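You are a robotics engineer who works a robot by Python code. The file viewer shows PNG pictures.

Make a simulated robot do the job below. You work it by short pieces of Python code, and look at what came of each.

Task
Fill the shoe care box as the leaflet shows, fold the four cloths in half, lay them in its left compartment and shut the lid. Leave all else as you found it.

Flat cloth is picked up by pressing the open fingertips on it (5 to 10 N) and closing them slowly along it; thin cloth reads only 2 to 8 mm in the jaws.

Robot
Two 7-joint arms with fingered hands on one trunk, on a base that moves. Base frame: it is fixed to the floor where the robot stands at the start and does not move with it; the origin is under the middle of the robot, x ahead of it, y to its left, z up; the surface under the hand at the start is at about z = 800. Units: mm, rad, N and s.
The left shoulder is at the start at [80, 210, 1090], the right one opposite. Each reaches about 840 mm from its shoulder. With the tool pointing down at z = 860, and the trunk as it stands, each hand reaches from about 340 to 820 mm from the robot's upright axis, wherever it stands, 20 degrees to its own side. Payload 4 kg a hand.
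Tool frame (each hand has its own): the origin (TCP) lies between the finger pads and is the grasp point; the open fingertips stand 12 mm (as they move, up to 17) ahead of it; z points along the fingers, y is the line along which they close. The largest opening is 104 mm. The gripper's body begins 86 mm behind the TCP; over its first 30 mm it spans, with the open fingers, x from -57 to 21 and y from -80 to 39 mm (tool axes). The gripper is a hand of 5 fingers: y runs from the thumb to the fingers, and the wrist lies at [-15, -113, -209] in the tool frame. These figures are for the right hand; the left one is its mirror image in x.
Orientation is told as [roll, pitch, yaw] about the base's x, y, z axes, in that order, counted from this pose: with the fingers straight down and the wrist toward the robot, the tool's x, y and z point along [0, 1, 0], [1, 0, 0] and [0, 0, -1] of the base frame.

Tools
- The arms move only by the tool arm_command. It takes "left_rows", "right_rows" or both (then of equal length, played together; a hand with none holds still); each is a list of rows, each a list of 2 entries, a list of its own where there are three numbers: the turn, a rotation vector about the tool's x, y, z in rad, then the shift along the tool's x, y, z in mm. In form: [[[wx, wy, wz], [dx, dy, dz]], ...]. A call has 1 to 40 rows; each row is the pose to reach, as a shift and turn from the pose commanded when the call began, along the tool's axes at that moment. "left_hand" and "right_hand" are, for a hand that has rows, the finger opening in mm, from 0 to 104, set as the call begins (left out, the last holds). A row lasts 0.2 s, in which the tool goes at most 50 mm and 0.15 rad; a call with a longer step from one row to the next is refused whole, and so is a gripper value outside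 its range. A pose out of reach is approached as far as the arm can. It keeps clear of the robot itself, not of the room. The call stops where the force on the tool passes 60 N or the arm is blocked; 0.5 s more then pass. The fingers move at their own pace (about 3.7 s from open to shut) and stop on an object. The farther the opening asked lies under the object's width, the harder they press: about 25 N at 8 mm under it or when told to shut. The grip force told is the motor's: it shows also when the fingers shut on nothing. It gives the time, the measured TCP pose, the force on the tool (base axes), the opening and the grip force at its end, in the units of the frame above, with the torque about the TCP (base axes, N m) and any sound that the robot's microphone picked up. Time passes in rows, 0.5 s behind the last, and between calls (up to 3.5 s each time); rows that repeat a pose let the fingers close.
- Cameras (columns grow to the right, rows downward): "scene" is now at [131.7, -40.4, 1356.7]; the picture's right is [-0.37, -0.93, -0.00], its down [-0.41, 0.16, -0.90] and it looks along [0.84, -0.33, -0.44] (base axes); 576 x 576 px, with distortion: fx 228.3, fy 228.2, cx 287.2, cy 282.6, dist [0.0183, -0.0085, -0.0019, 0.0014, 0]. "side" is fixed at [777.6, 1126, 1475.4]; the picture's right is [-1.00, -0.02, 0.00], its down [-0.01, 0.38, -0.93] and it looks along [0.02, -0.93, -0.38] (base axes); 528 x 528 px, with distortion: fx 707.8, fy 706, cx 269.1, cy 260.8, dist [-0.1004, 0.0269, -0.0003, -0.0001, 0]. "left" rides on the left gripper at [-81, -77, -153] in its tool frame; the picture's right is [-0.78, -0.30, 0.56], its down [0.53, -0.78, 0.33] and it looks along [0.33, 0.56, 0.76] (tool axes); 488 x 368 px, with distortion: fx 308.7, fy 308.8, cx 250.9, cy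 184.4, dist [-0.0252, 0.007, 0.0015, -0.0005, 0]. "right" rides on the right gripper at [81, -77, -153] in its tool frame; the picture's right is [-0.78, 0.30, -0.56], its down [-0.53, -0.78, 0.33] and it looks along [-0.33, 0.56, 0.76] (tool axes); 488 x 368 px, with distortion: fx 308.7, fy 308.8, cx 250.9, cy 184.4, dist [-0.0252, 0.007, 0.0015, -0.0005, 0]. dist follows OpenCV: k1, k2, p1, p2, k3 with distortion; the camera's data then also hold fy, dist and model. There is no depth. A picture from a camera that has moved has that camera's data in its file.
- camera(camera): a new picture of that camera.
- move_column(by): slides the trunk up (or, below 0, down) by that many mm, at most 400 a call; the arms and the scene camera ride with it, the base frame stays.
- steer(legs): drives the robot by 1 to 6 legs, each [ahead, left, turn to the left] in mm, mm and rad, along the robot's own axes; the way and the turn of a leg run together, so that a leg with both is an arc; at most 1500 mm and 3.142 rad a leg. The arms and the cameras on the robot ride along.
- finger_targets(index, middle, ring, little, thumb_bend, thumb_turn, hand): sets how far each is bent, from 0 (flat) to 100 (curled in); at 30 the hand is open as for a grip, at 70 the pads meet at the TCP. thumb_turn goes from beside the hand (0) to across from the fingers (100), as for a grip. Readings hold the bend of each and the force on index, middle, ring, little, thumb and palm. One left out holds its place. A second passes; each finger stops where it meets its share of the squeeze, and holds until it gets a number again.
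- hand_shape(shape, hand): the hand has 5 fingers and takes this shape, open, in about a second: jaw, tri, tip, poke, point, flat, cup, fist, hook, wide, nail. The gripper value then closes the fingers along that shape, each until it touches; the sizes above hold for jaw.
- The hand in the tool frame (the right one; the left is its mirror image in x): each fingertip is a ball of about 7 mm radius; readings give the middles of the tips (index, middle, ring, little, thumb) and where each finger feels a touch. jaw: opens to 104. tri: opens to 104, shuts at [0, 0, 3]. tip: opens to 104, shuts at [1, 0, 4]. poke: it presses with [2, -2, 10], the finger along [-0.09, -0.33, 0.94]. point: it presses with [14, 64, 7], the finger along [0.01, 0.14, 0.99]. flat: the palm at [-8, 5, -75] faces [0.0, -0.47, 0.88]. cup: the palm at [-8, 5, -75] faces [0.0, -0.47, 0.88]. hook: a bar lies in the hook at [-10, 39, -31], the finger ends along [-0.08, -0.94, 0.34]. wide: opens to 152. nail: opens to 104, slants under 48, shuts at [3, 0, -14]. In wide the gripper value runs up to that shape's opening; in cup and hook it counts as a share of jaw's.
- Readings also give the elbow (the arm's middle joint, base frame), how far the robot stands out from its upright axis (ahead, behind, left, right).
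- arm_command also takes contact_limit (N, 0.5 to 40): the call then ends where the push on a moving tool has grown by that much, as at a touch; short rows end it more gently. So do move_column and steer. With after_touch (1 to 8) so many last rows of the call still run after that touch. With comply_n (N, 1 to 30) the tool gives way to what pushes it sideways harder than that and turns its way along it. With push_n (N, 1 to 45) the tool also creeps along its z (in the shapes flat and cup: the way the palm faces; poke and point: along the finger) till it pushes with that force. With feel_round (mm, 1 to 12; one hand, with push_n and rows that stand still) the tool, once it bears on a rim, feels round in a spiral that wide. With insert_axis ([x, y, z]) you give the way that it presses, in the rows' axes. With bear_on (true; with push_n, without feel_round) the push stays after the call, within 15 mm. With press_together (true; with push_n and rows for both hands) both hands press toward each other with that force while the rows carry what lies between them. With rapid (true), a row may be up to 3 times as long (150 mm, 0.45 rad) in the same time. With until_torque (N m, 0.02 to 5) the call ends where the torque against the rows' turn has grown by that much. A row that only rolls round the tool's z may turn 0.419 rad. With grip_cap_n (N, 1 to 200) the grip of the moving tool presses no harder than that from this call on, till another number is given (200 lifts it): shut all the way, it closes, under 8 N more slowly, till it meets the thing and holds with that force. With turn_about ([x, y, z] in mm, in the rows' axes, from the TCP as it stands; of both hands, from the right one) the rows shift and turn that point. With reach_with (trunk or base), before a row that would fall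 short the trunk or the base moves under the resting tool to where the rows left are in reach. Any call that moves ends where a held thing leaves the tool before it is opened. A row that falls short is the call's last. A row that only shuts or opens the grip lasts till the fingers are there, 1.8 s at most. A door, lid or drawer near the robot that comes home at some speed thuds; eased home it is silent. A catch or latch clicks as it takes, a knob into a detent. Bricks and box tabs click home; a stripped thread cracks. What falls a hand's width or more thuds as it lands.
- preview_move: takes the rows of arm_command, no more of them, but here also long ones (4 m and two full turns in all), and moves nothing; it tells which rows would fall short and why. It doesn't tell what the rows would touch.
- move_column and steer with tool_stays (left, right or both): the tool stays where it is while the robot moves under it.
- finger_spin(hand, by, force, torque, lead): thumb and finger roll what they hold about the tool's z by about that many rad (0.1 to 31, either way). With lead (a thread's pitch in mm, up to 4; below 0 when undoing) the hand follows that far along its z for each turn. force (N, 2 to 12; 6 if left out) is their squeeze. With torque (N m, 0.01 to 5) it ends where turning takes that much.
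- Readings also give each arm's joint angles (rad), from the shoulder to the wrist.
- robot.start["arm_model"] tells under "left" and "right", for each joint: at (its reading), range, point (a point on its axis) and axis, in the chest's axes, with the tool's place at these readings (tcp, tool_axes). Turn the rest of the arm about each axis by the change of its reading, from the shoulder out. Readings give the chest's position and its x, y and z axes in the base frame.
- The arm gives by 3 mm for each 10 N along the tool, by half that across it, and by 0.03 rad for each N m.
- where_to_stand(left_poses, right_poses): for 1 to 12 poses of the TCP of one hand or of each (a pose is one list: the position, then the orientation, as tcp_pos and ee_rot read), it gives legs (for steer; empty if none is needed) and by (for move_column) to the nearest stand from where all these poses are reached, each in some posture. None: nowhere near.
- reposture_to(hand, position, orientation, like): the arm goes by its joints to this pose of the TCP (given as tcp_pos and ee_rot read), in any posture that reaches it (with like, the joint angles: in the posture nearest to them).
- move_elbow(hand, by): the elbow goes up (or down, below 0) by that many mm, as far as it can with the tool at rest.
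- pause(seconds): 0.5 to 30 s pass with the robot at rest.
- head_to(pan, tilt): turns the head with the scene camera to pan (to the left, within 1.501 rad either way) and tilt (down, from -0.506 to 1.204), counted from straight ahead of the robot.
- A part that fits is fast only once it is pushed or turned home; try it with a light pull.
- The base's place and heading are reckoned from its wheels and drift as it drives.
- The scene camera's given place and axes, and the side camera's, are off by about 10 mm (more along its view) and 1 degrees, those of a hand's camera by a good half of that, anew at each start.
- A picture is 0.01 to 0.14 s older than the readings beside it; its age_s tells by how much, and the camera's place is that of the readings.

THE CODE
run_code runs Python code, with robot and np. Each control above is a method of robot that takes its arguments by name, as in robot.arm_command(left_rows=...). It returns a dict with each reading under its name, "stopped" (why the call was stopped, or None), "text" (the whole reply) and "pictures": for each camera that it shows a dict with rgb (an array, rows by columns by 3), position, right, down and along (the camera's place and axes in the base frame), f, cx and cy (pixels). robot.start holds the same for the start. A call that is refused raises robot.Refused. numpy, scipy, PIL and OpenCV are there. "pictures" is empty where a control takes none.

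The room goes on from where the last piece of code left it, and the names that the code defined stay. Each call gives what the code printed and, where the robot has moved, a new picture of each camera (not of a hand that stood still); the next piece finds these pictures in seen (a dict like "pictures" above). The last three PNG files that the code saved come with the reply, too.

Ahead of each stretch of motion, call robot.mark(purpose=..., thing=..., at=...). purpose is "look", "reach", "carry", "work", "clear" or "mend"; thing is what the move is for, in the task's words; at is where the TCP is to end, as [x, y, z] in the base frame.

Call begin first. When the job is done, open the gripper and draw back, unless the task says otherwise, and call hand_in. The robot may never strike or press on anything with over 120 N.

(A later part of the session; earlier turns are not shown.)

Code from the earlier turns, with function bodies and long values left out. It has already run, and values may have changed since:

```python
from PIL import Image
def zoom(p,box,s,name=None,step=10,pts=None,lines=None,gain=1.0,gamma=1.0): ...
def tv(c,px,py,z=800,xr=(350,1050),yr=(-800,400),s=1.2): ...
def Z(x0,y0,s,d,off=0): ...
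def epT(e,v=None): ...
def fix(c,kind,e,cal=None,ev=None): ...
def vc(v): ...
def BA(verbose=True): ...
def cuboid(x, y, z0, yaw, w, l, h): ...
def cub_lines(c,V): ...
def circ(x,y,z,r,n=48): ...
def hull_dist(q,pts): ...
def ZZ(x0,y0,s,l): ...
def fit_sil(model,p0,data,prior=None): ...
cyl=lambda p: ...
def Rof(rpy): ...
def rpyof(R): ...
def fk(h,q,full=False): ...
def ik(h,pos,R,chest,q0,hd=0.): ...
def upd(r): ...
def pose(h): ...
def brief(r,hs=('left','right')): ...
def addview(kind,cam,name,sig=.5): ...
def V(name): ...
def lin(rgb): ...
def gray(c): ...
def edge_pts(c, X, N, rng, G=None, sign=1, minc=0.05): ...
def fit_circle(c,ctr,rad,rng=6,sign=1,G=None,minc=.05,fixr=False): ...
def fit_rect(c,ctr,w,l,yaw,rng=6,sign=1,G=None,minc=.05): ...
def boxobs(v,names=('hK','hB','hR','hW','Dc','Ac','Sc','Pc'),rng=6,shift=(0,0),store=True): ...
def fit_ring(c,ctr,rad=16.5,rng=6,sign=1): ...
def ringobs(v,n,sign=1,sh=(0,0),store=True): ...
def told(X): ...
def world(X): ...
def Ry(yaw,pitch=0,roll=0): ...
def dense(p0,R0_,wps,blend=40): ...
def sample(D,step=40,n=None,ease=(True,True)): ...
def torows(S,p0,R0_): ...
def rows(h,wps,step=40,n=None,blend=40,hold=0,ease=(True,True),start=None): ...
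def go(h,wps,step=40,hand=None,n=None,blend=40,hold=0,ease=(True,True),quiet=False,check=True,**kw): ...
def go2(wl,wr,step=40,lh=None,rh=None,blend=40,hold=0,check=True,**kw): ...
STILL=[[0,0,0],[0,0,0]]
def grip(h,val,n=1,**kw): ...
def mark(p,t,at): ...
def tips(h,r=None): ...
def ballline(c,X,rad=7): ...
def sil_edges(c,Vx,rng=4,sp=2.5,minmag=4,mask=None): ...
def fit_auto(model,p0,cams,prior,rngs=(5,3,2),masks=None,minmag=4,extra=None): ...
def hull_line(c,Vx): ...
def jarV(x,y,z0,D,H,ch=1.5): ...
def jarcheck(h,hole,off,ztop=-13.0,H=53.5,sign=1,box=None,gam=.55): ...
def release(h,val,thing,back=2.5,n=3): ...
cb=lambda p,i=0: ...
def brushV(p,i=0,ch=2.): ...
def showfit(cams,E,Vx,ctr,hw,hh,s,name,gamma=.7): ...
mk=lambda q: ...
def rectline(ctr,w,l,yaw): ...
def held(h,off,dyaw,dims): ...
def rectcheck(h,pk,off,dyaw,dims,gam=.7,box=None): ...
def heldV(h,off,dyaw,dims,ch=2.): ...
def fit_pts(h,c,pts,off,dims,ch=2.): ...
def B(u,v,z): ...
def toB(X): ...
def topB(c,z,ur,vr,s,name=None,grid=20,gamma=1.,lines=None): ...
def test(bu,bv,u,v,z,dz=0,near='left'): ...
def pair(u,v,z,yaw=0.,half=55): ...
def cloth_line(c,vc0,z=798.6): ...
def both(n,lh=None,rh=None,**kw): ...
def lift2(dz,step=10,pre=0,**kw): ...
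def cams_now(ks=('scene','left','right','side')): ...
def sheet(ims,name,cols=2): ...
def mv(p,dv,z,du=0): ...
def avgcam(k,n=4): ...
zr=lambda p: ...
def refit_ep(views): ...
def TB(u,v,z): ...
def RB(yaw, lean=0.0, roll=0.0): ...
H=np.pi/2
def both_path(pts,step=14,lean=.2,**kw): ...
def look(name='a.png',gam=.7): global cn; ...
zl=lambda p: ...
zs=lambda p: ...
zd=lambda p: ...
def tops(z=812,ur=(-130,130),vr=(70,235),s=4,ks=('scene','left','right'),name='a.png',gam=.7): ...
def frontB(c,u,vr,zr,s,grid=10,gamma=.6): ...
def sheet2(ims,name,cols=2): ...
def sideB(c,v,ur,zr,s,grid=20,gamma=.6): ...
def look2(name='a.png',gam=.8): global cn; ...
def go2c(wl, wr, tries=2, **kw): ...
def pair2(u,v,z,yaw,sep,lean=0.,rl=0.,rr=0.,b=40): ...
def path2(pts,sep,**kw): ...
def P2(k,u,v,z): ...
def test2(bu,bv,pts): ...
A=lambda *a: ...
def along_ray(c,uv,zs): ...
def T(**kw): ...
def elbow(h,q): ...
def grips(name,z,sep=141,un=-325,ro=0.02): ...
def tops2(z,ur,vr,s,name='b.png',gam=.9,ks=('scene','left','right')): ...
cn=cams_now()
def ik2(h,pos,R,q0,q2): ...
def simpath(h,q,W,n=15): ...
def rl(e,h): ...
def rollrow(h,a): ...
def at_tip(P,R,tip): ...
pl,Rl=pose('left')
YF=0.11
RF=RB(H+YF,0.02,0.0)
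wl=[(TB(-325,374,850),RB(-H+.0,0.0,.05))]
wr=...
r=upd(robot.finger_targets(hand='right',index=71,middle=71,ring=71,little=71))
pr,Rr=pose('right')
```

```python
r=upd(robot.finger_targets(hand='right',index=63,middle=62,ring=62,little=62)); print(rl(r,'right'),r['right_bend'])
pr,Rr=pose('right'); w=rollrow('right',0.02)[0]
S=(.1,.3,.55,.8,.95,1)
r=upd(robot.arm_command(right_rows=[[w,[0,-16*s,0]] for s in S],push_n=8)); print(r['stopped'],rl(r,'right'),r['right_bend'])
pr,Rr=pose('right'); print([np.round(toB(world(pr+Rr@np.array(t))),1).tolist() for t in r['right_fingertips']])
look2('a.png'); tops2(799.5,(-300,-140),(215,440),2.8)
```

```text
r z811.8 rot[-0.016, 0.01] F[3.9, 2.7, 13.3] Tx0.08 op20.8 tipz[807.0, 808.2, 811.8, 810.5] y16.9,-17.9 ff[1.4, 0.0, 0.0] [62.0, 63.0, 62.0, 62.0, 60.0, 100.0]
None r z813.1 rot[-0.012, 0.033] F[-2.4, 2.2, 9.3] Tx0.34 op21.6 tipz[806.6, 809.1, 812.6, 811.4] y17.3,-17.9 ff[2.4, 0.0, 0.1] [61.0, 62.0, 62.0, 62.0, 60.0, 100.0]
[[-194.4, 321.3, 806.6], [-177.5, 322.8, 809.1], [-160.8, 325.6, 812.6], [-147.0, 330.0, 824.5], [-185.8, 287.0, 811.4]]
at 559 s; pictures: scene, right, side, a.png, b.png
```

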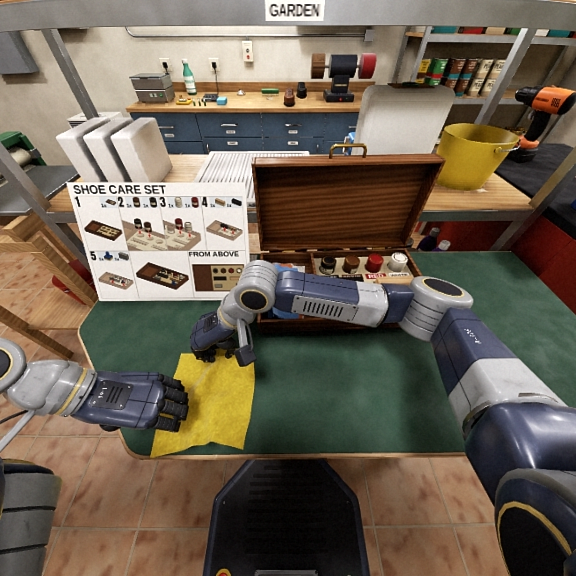

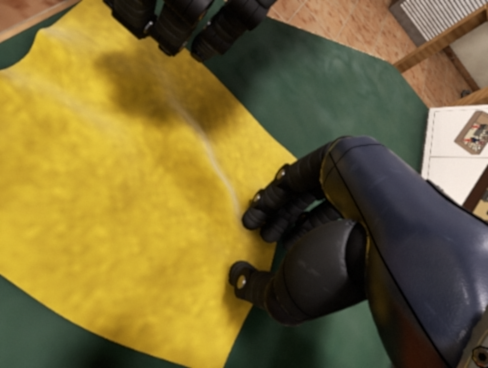

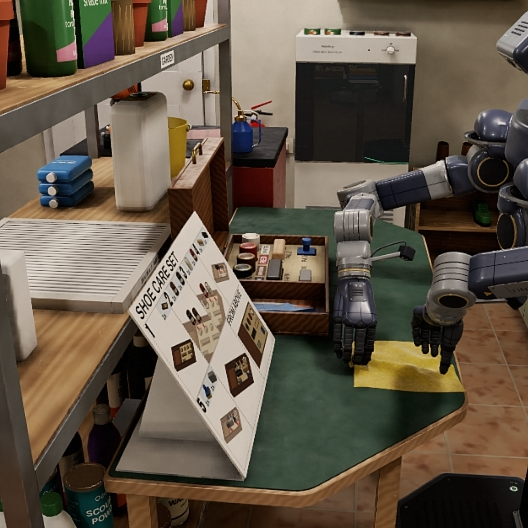

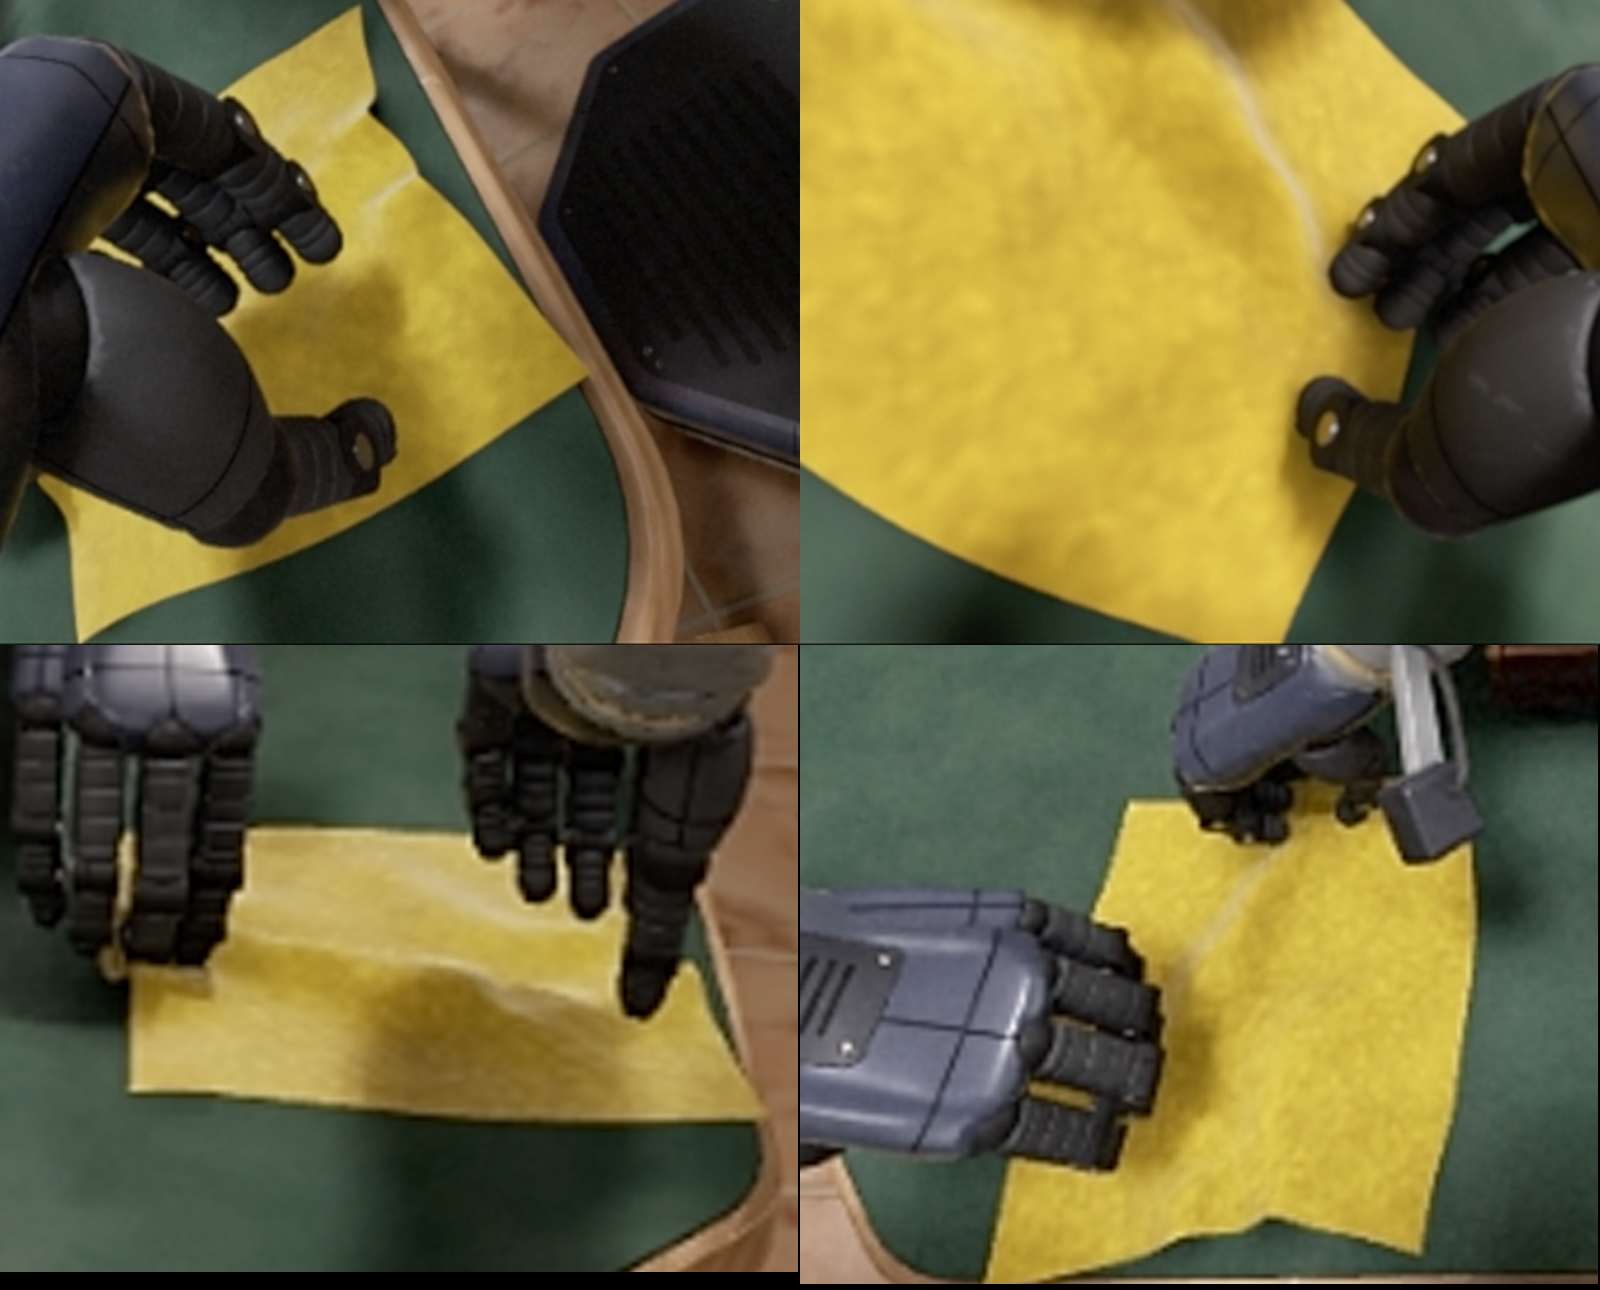

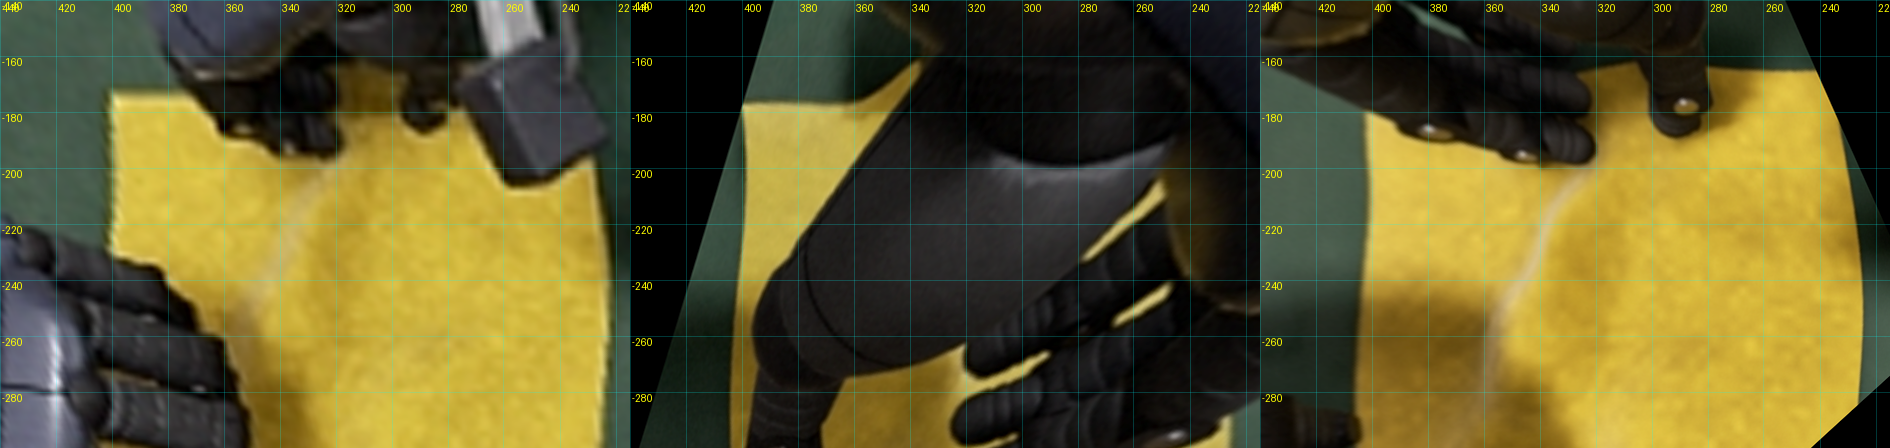

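```python
sheet2([zoom(cn['right'],(200,190,310,330),6,step=0,gamma=1.1),zoom(cn['side'],(335,330,405,390),12,step=0,gamma=.9),zoom(cn['scene'],(185,335,265,395),10.5,step=0,gamma=1),zoom(cn['left'],(120,270,200,368),8,step=0,gamma=1)],'a.png')
```

```text
at 559 s; pictures: a.png
```

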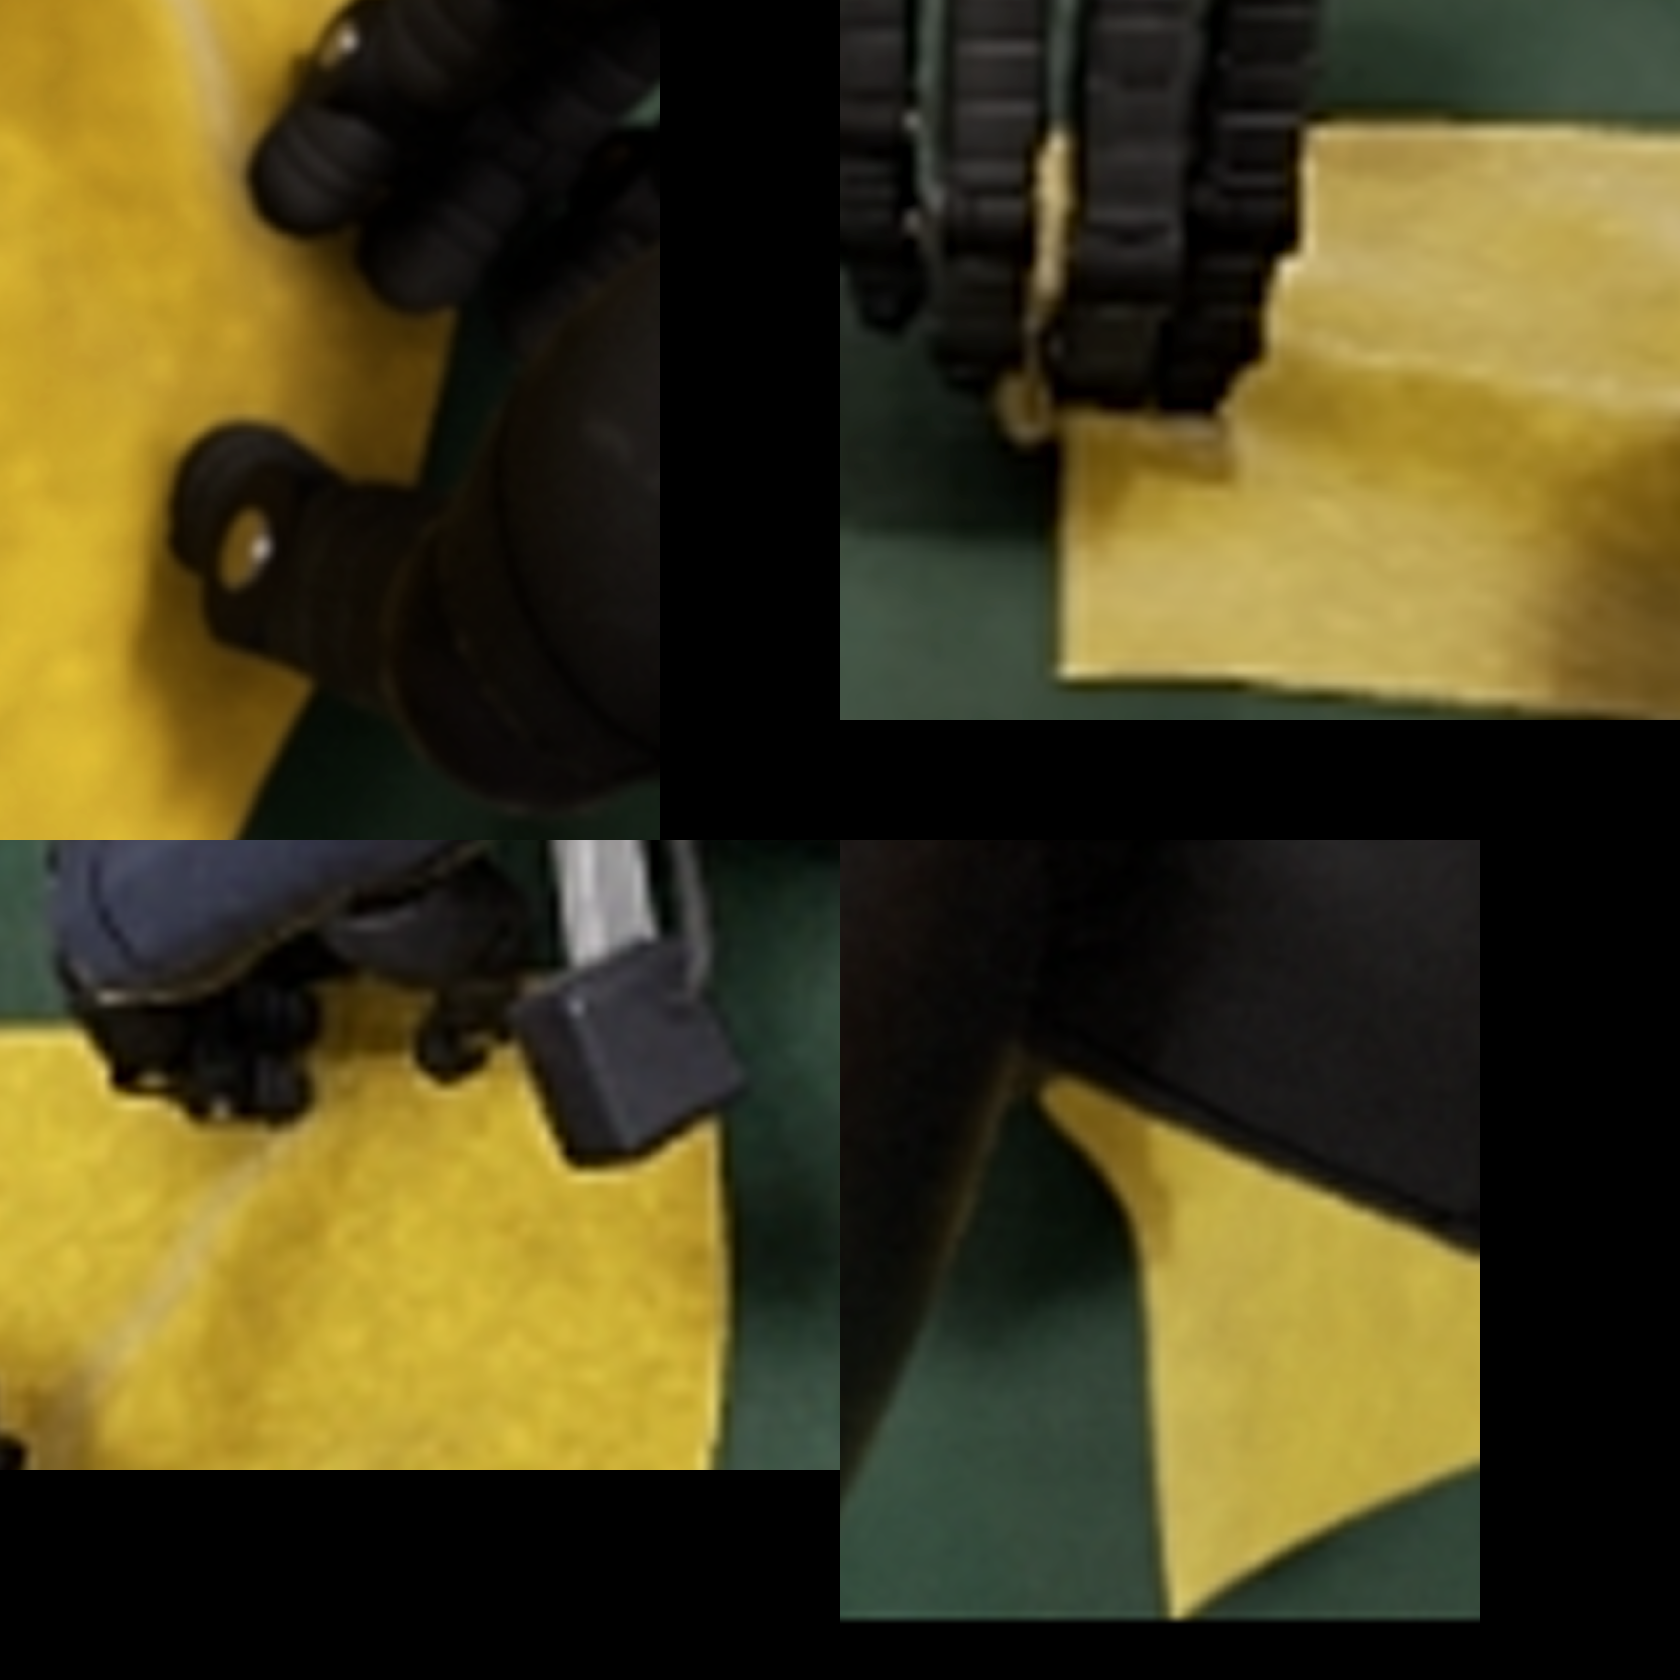

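```python
tops2(799.5,(-300,-140),(205,420),4,ks=('scene','right'))
Image.fromarray(cn['right']['rgb']).resize((1464,1104),Image.LANCZOS).point(lambda x:int(255*(x/255)**1.5)).save('a.png')
```

```text
at 559 s; pictures: b.png, a.png
```

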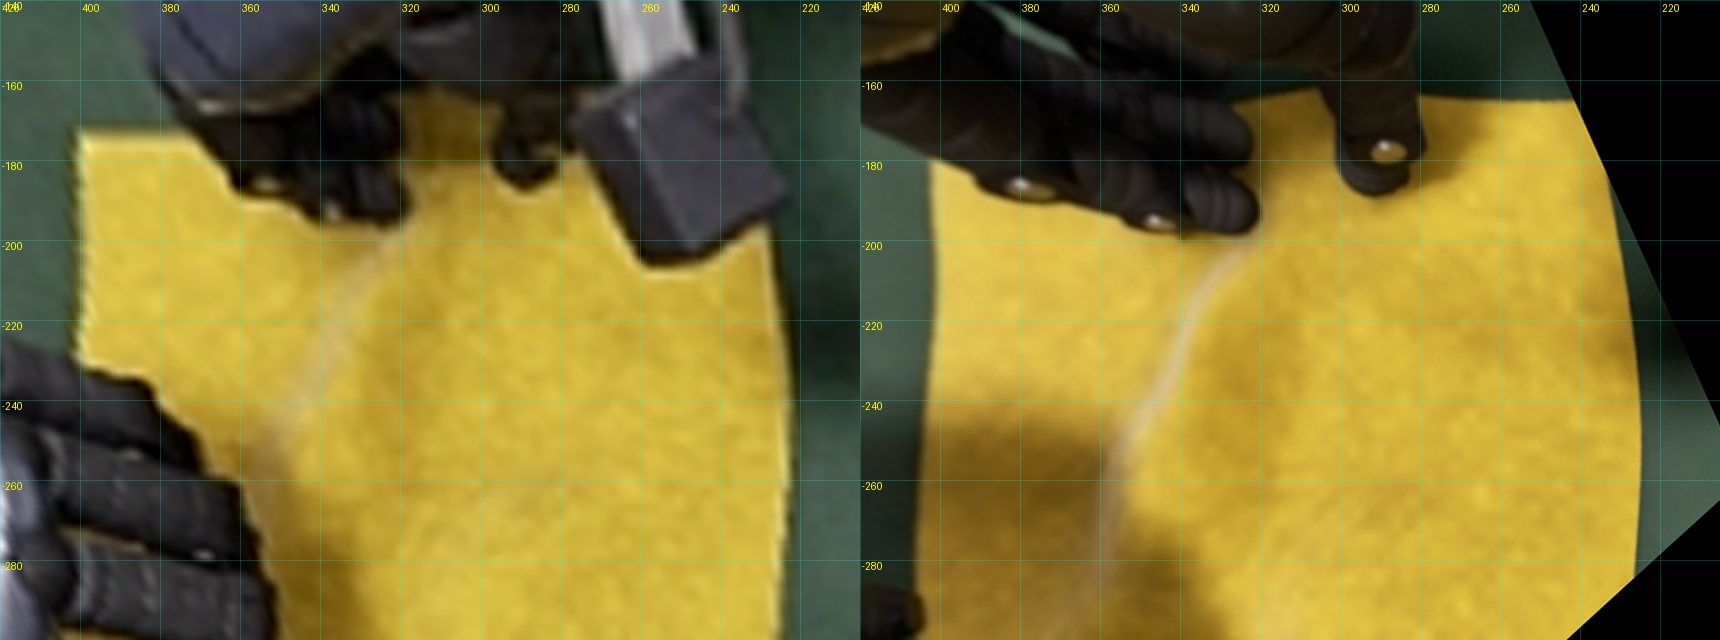

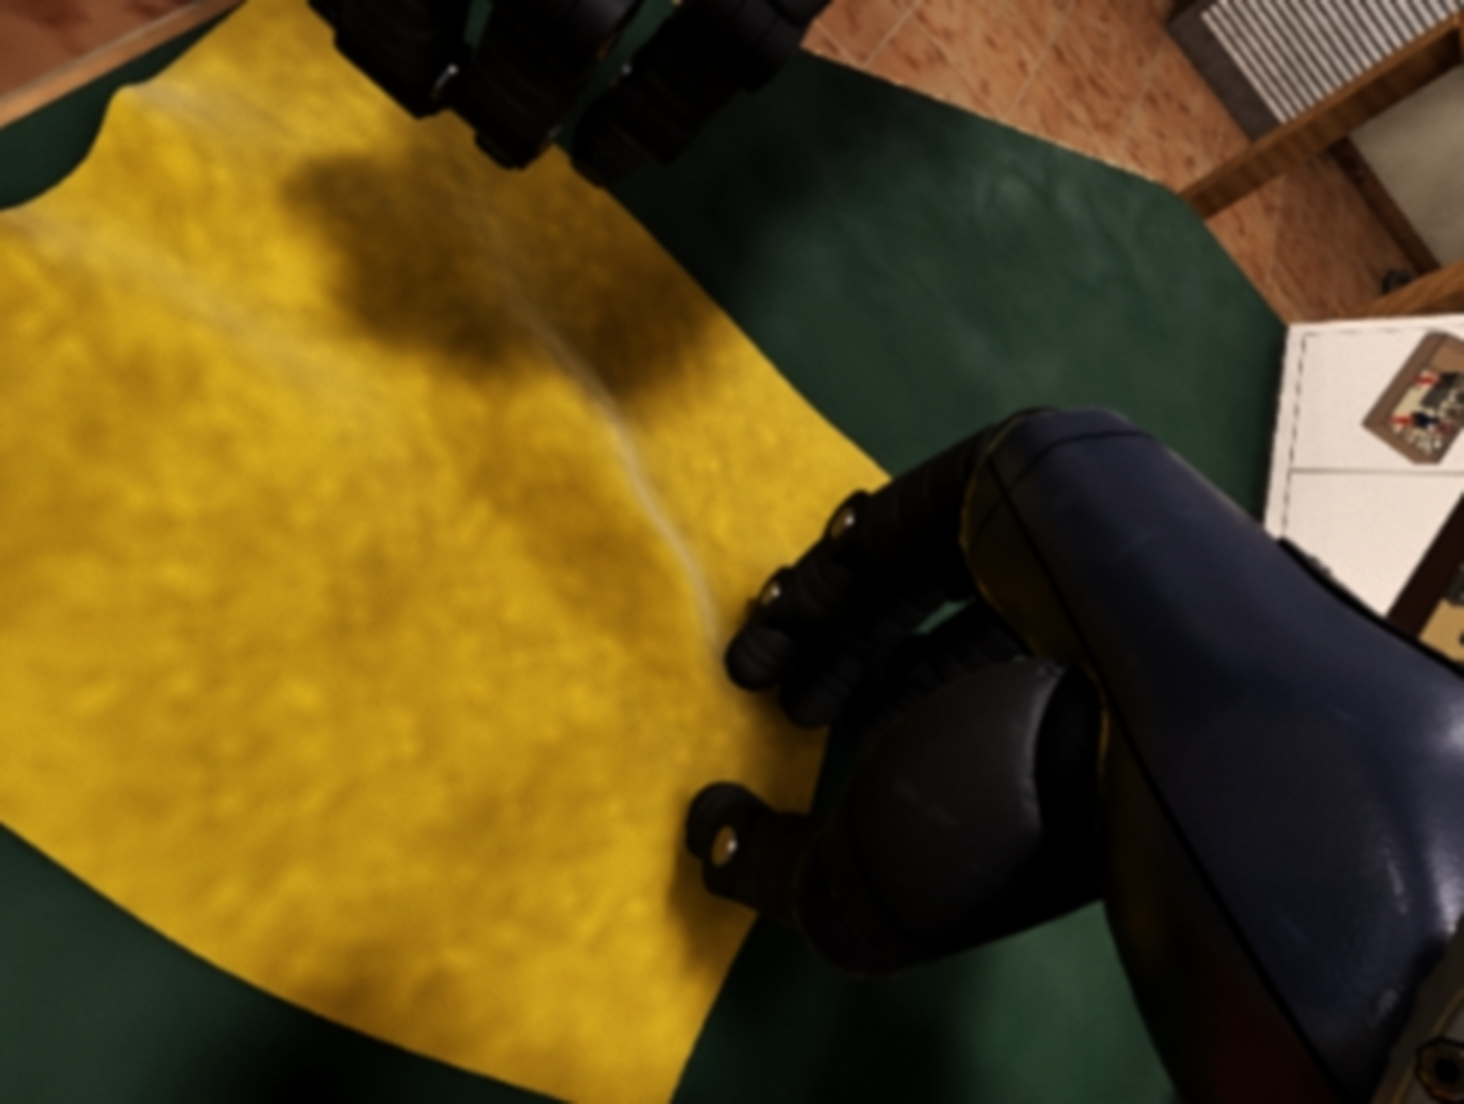

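```python
r=upd(robot.arm_command(right_rows=[[[0,0,0],[0,-12*s,0]] for s in (.15,.45,.75,.95,1)],push_n=7)); print(r['stopped'],rl(r,'right'),r['right_bend'])
pr,Rr=pose('right'); print([np.round(toB(world(pr+Rr@np.array(t))),1).tolist() for t in r['right_fingertips']])
look2('a.png'); tops2(799.5,(-300,-140),(205,420),4,ks=('scene','right'))
```

```text
stopped in row 5 (right hand): the held thing left the tool; the commanded pose is now the measured one r z812.9 rot[-0.012, 0.037] F[-0.2, 0.9, 5.0] Tx-0.08 op20.0 tipz[809.0, 808.5, 812.3, 811.3] y15.6,-17.9 ff[0.2, 0.0, 0.0] [62.0, 62.0, 62.0, 62.0, 60.0, 100.0]
[[-191.2, 308.9, 809.0], [-174.9, 312.2, 808.5], [-157.9, 314.6, 812.3], [-144.1, 319.0, 824.3], [-183.0, 276.1, 811.3]]
at 561 s; pictures: scene, right, side, a.png, b.png
```

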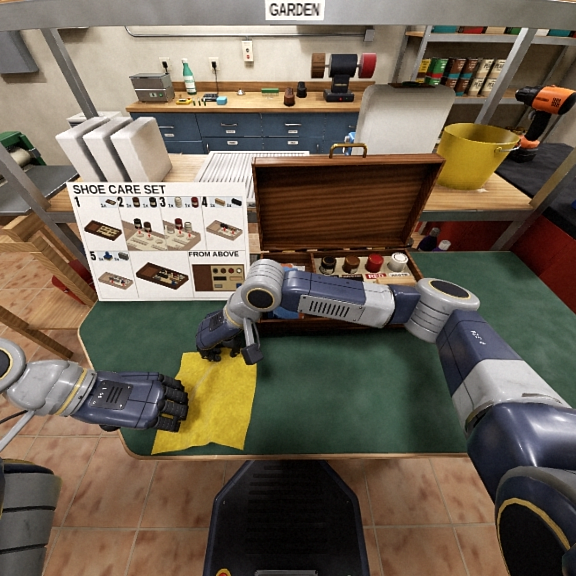

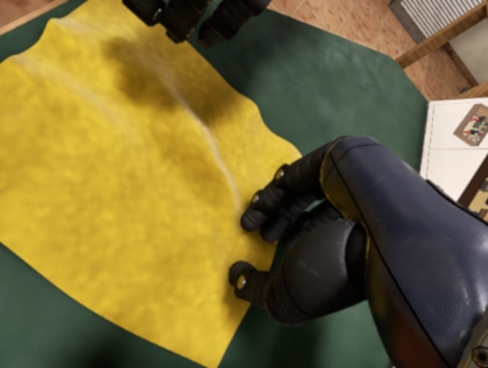

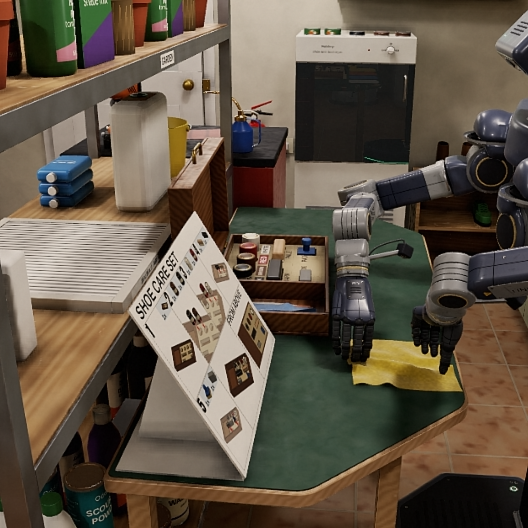

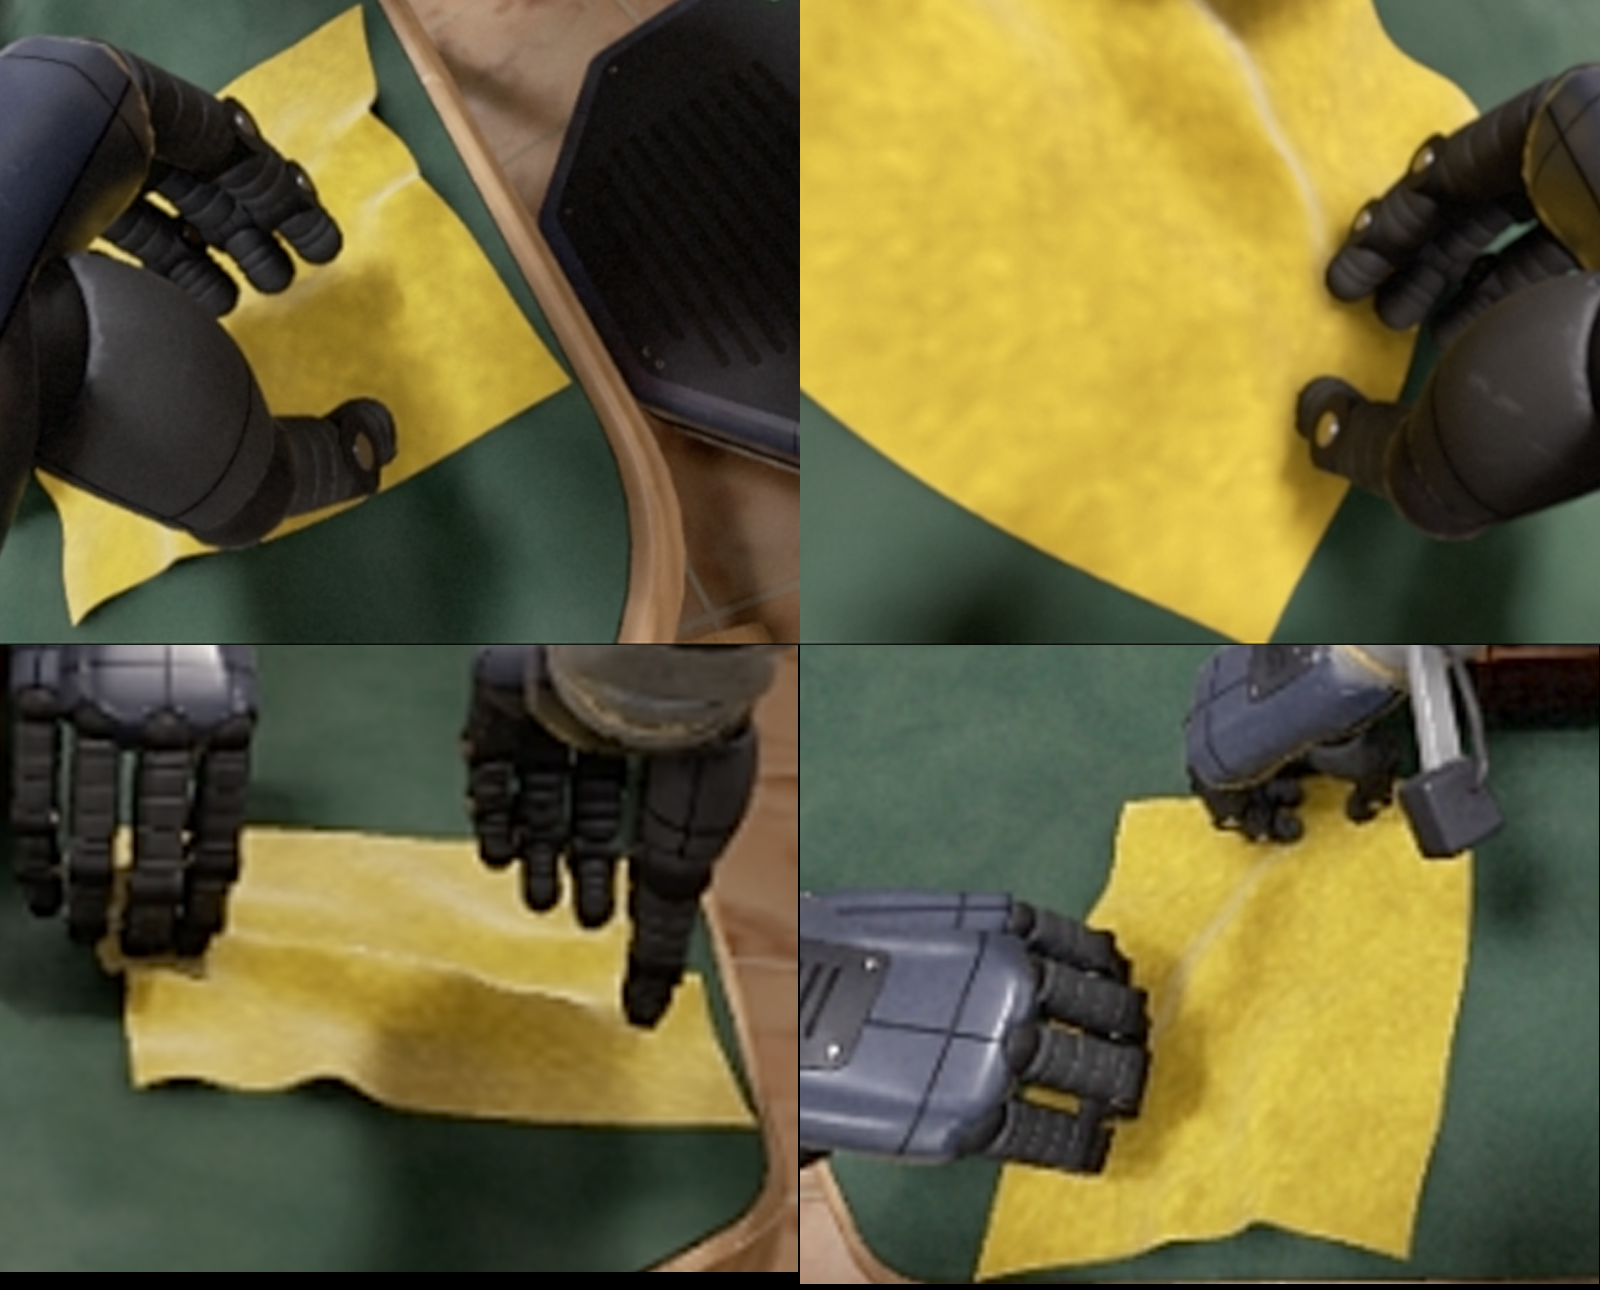

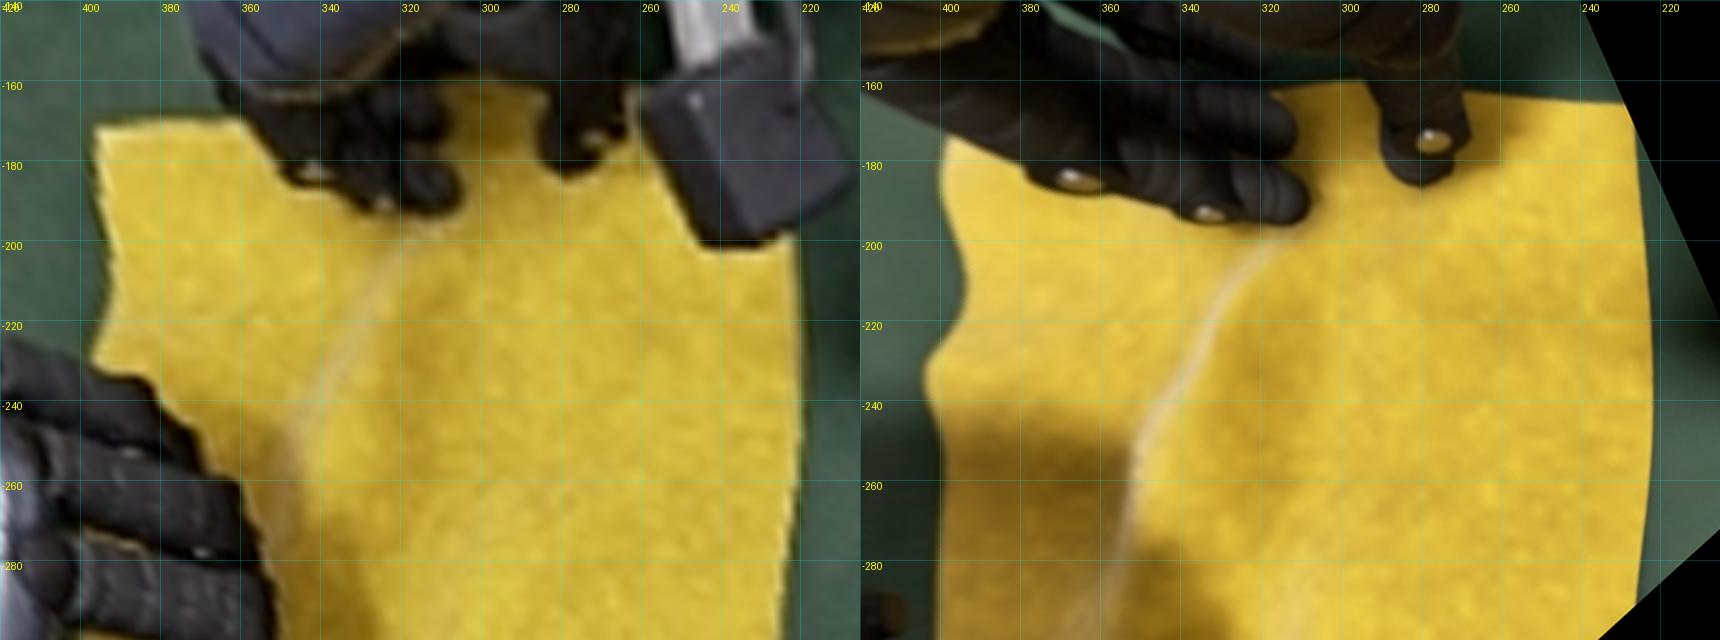

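```python
mark('mend','yellow cloth',TB(-186,312,838))
pr,Rr=pose('right')
r=go('right',[(pr+[0,0,22],Rr)],n=3,quiet=True)
r=go('right',[(TB(-186,311,838),RB(H+.03,0.02,-0.01))],n=4,hand=48,quiet=True)
look2('a.png'); tops2(803,(-385,-140),(205,420),3,ks=('scene','right','left'))
```

```text
at 563 s; pictures: scene, right, side, a.png, b.png
```

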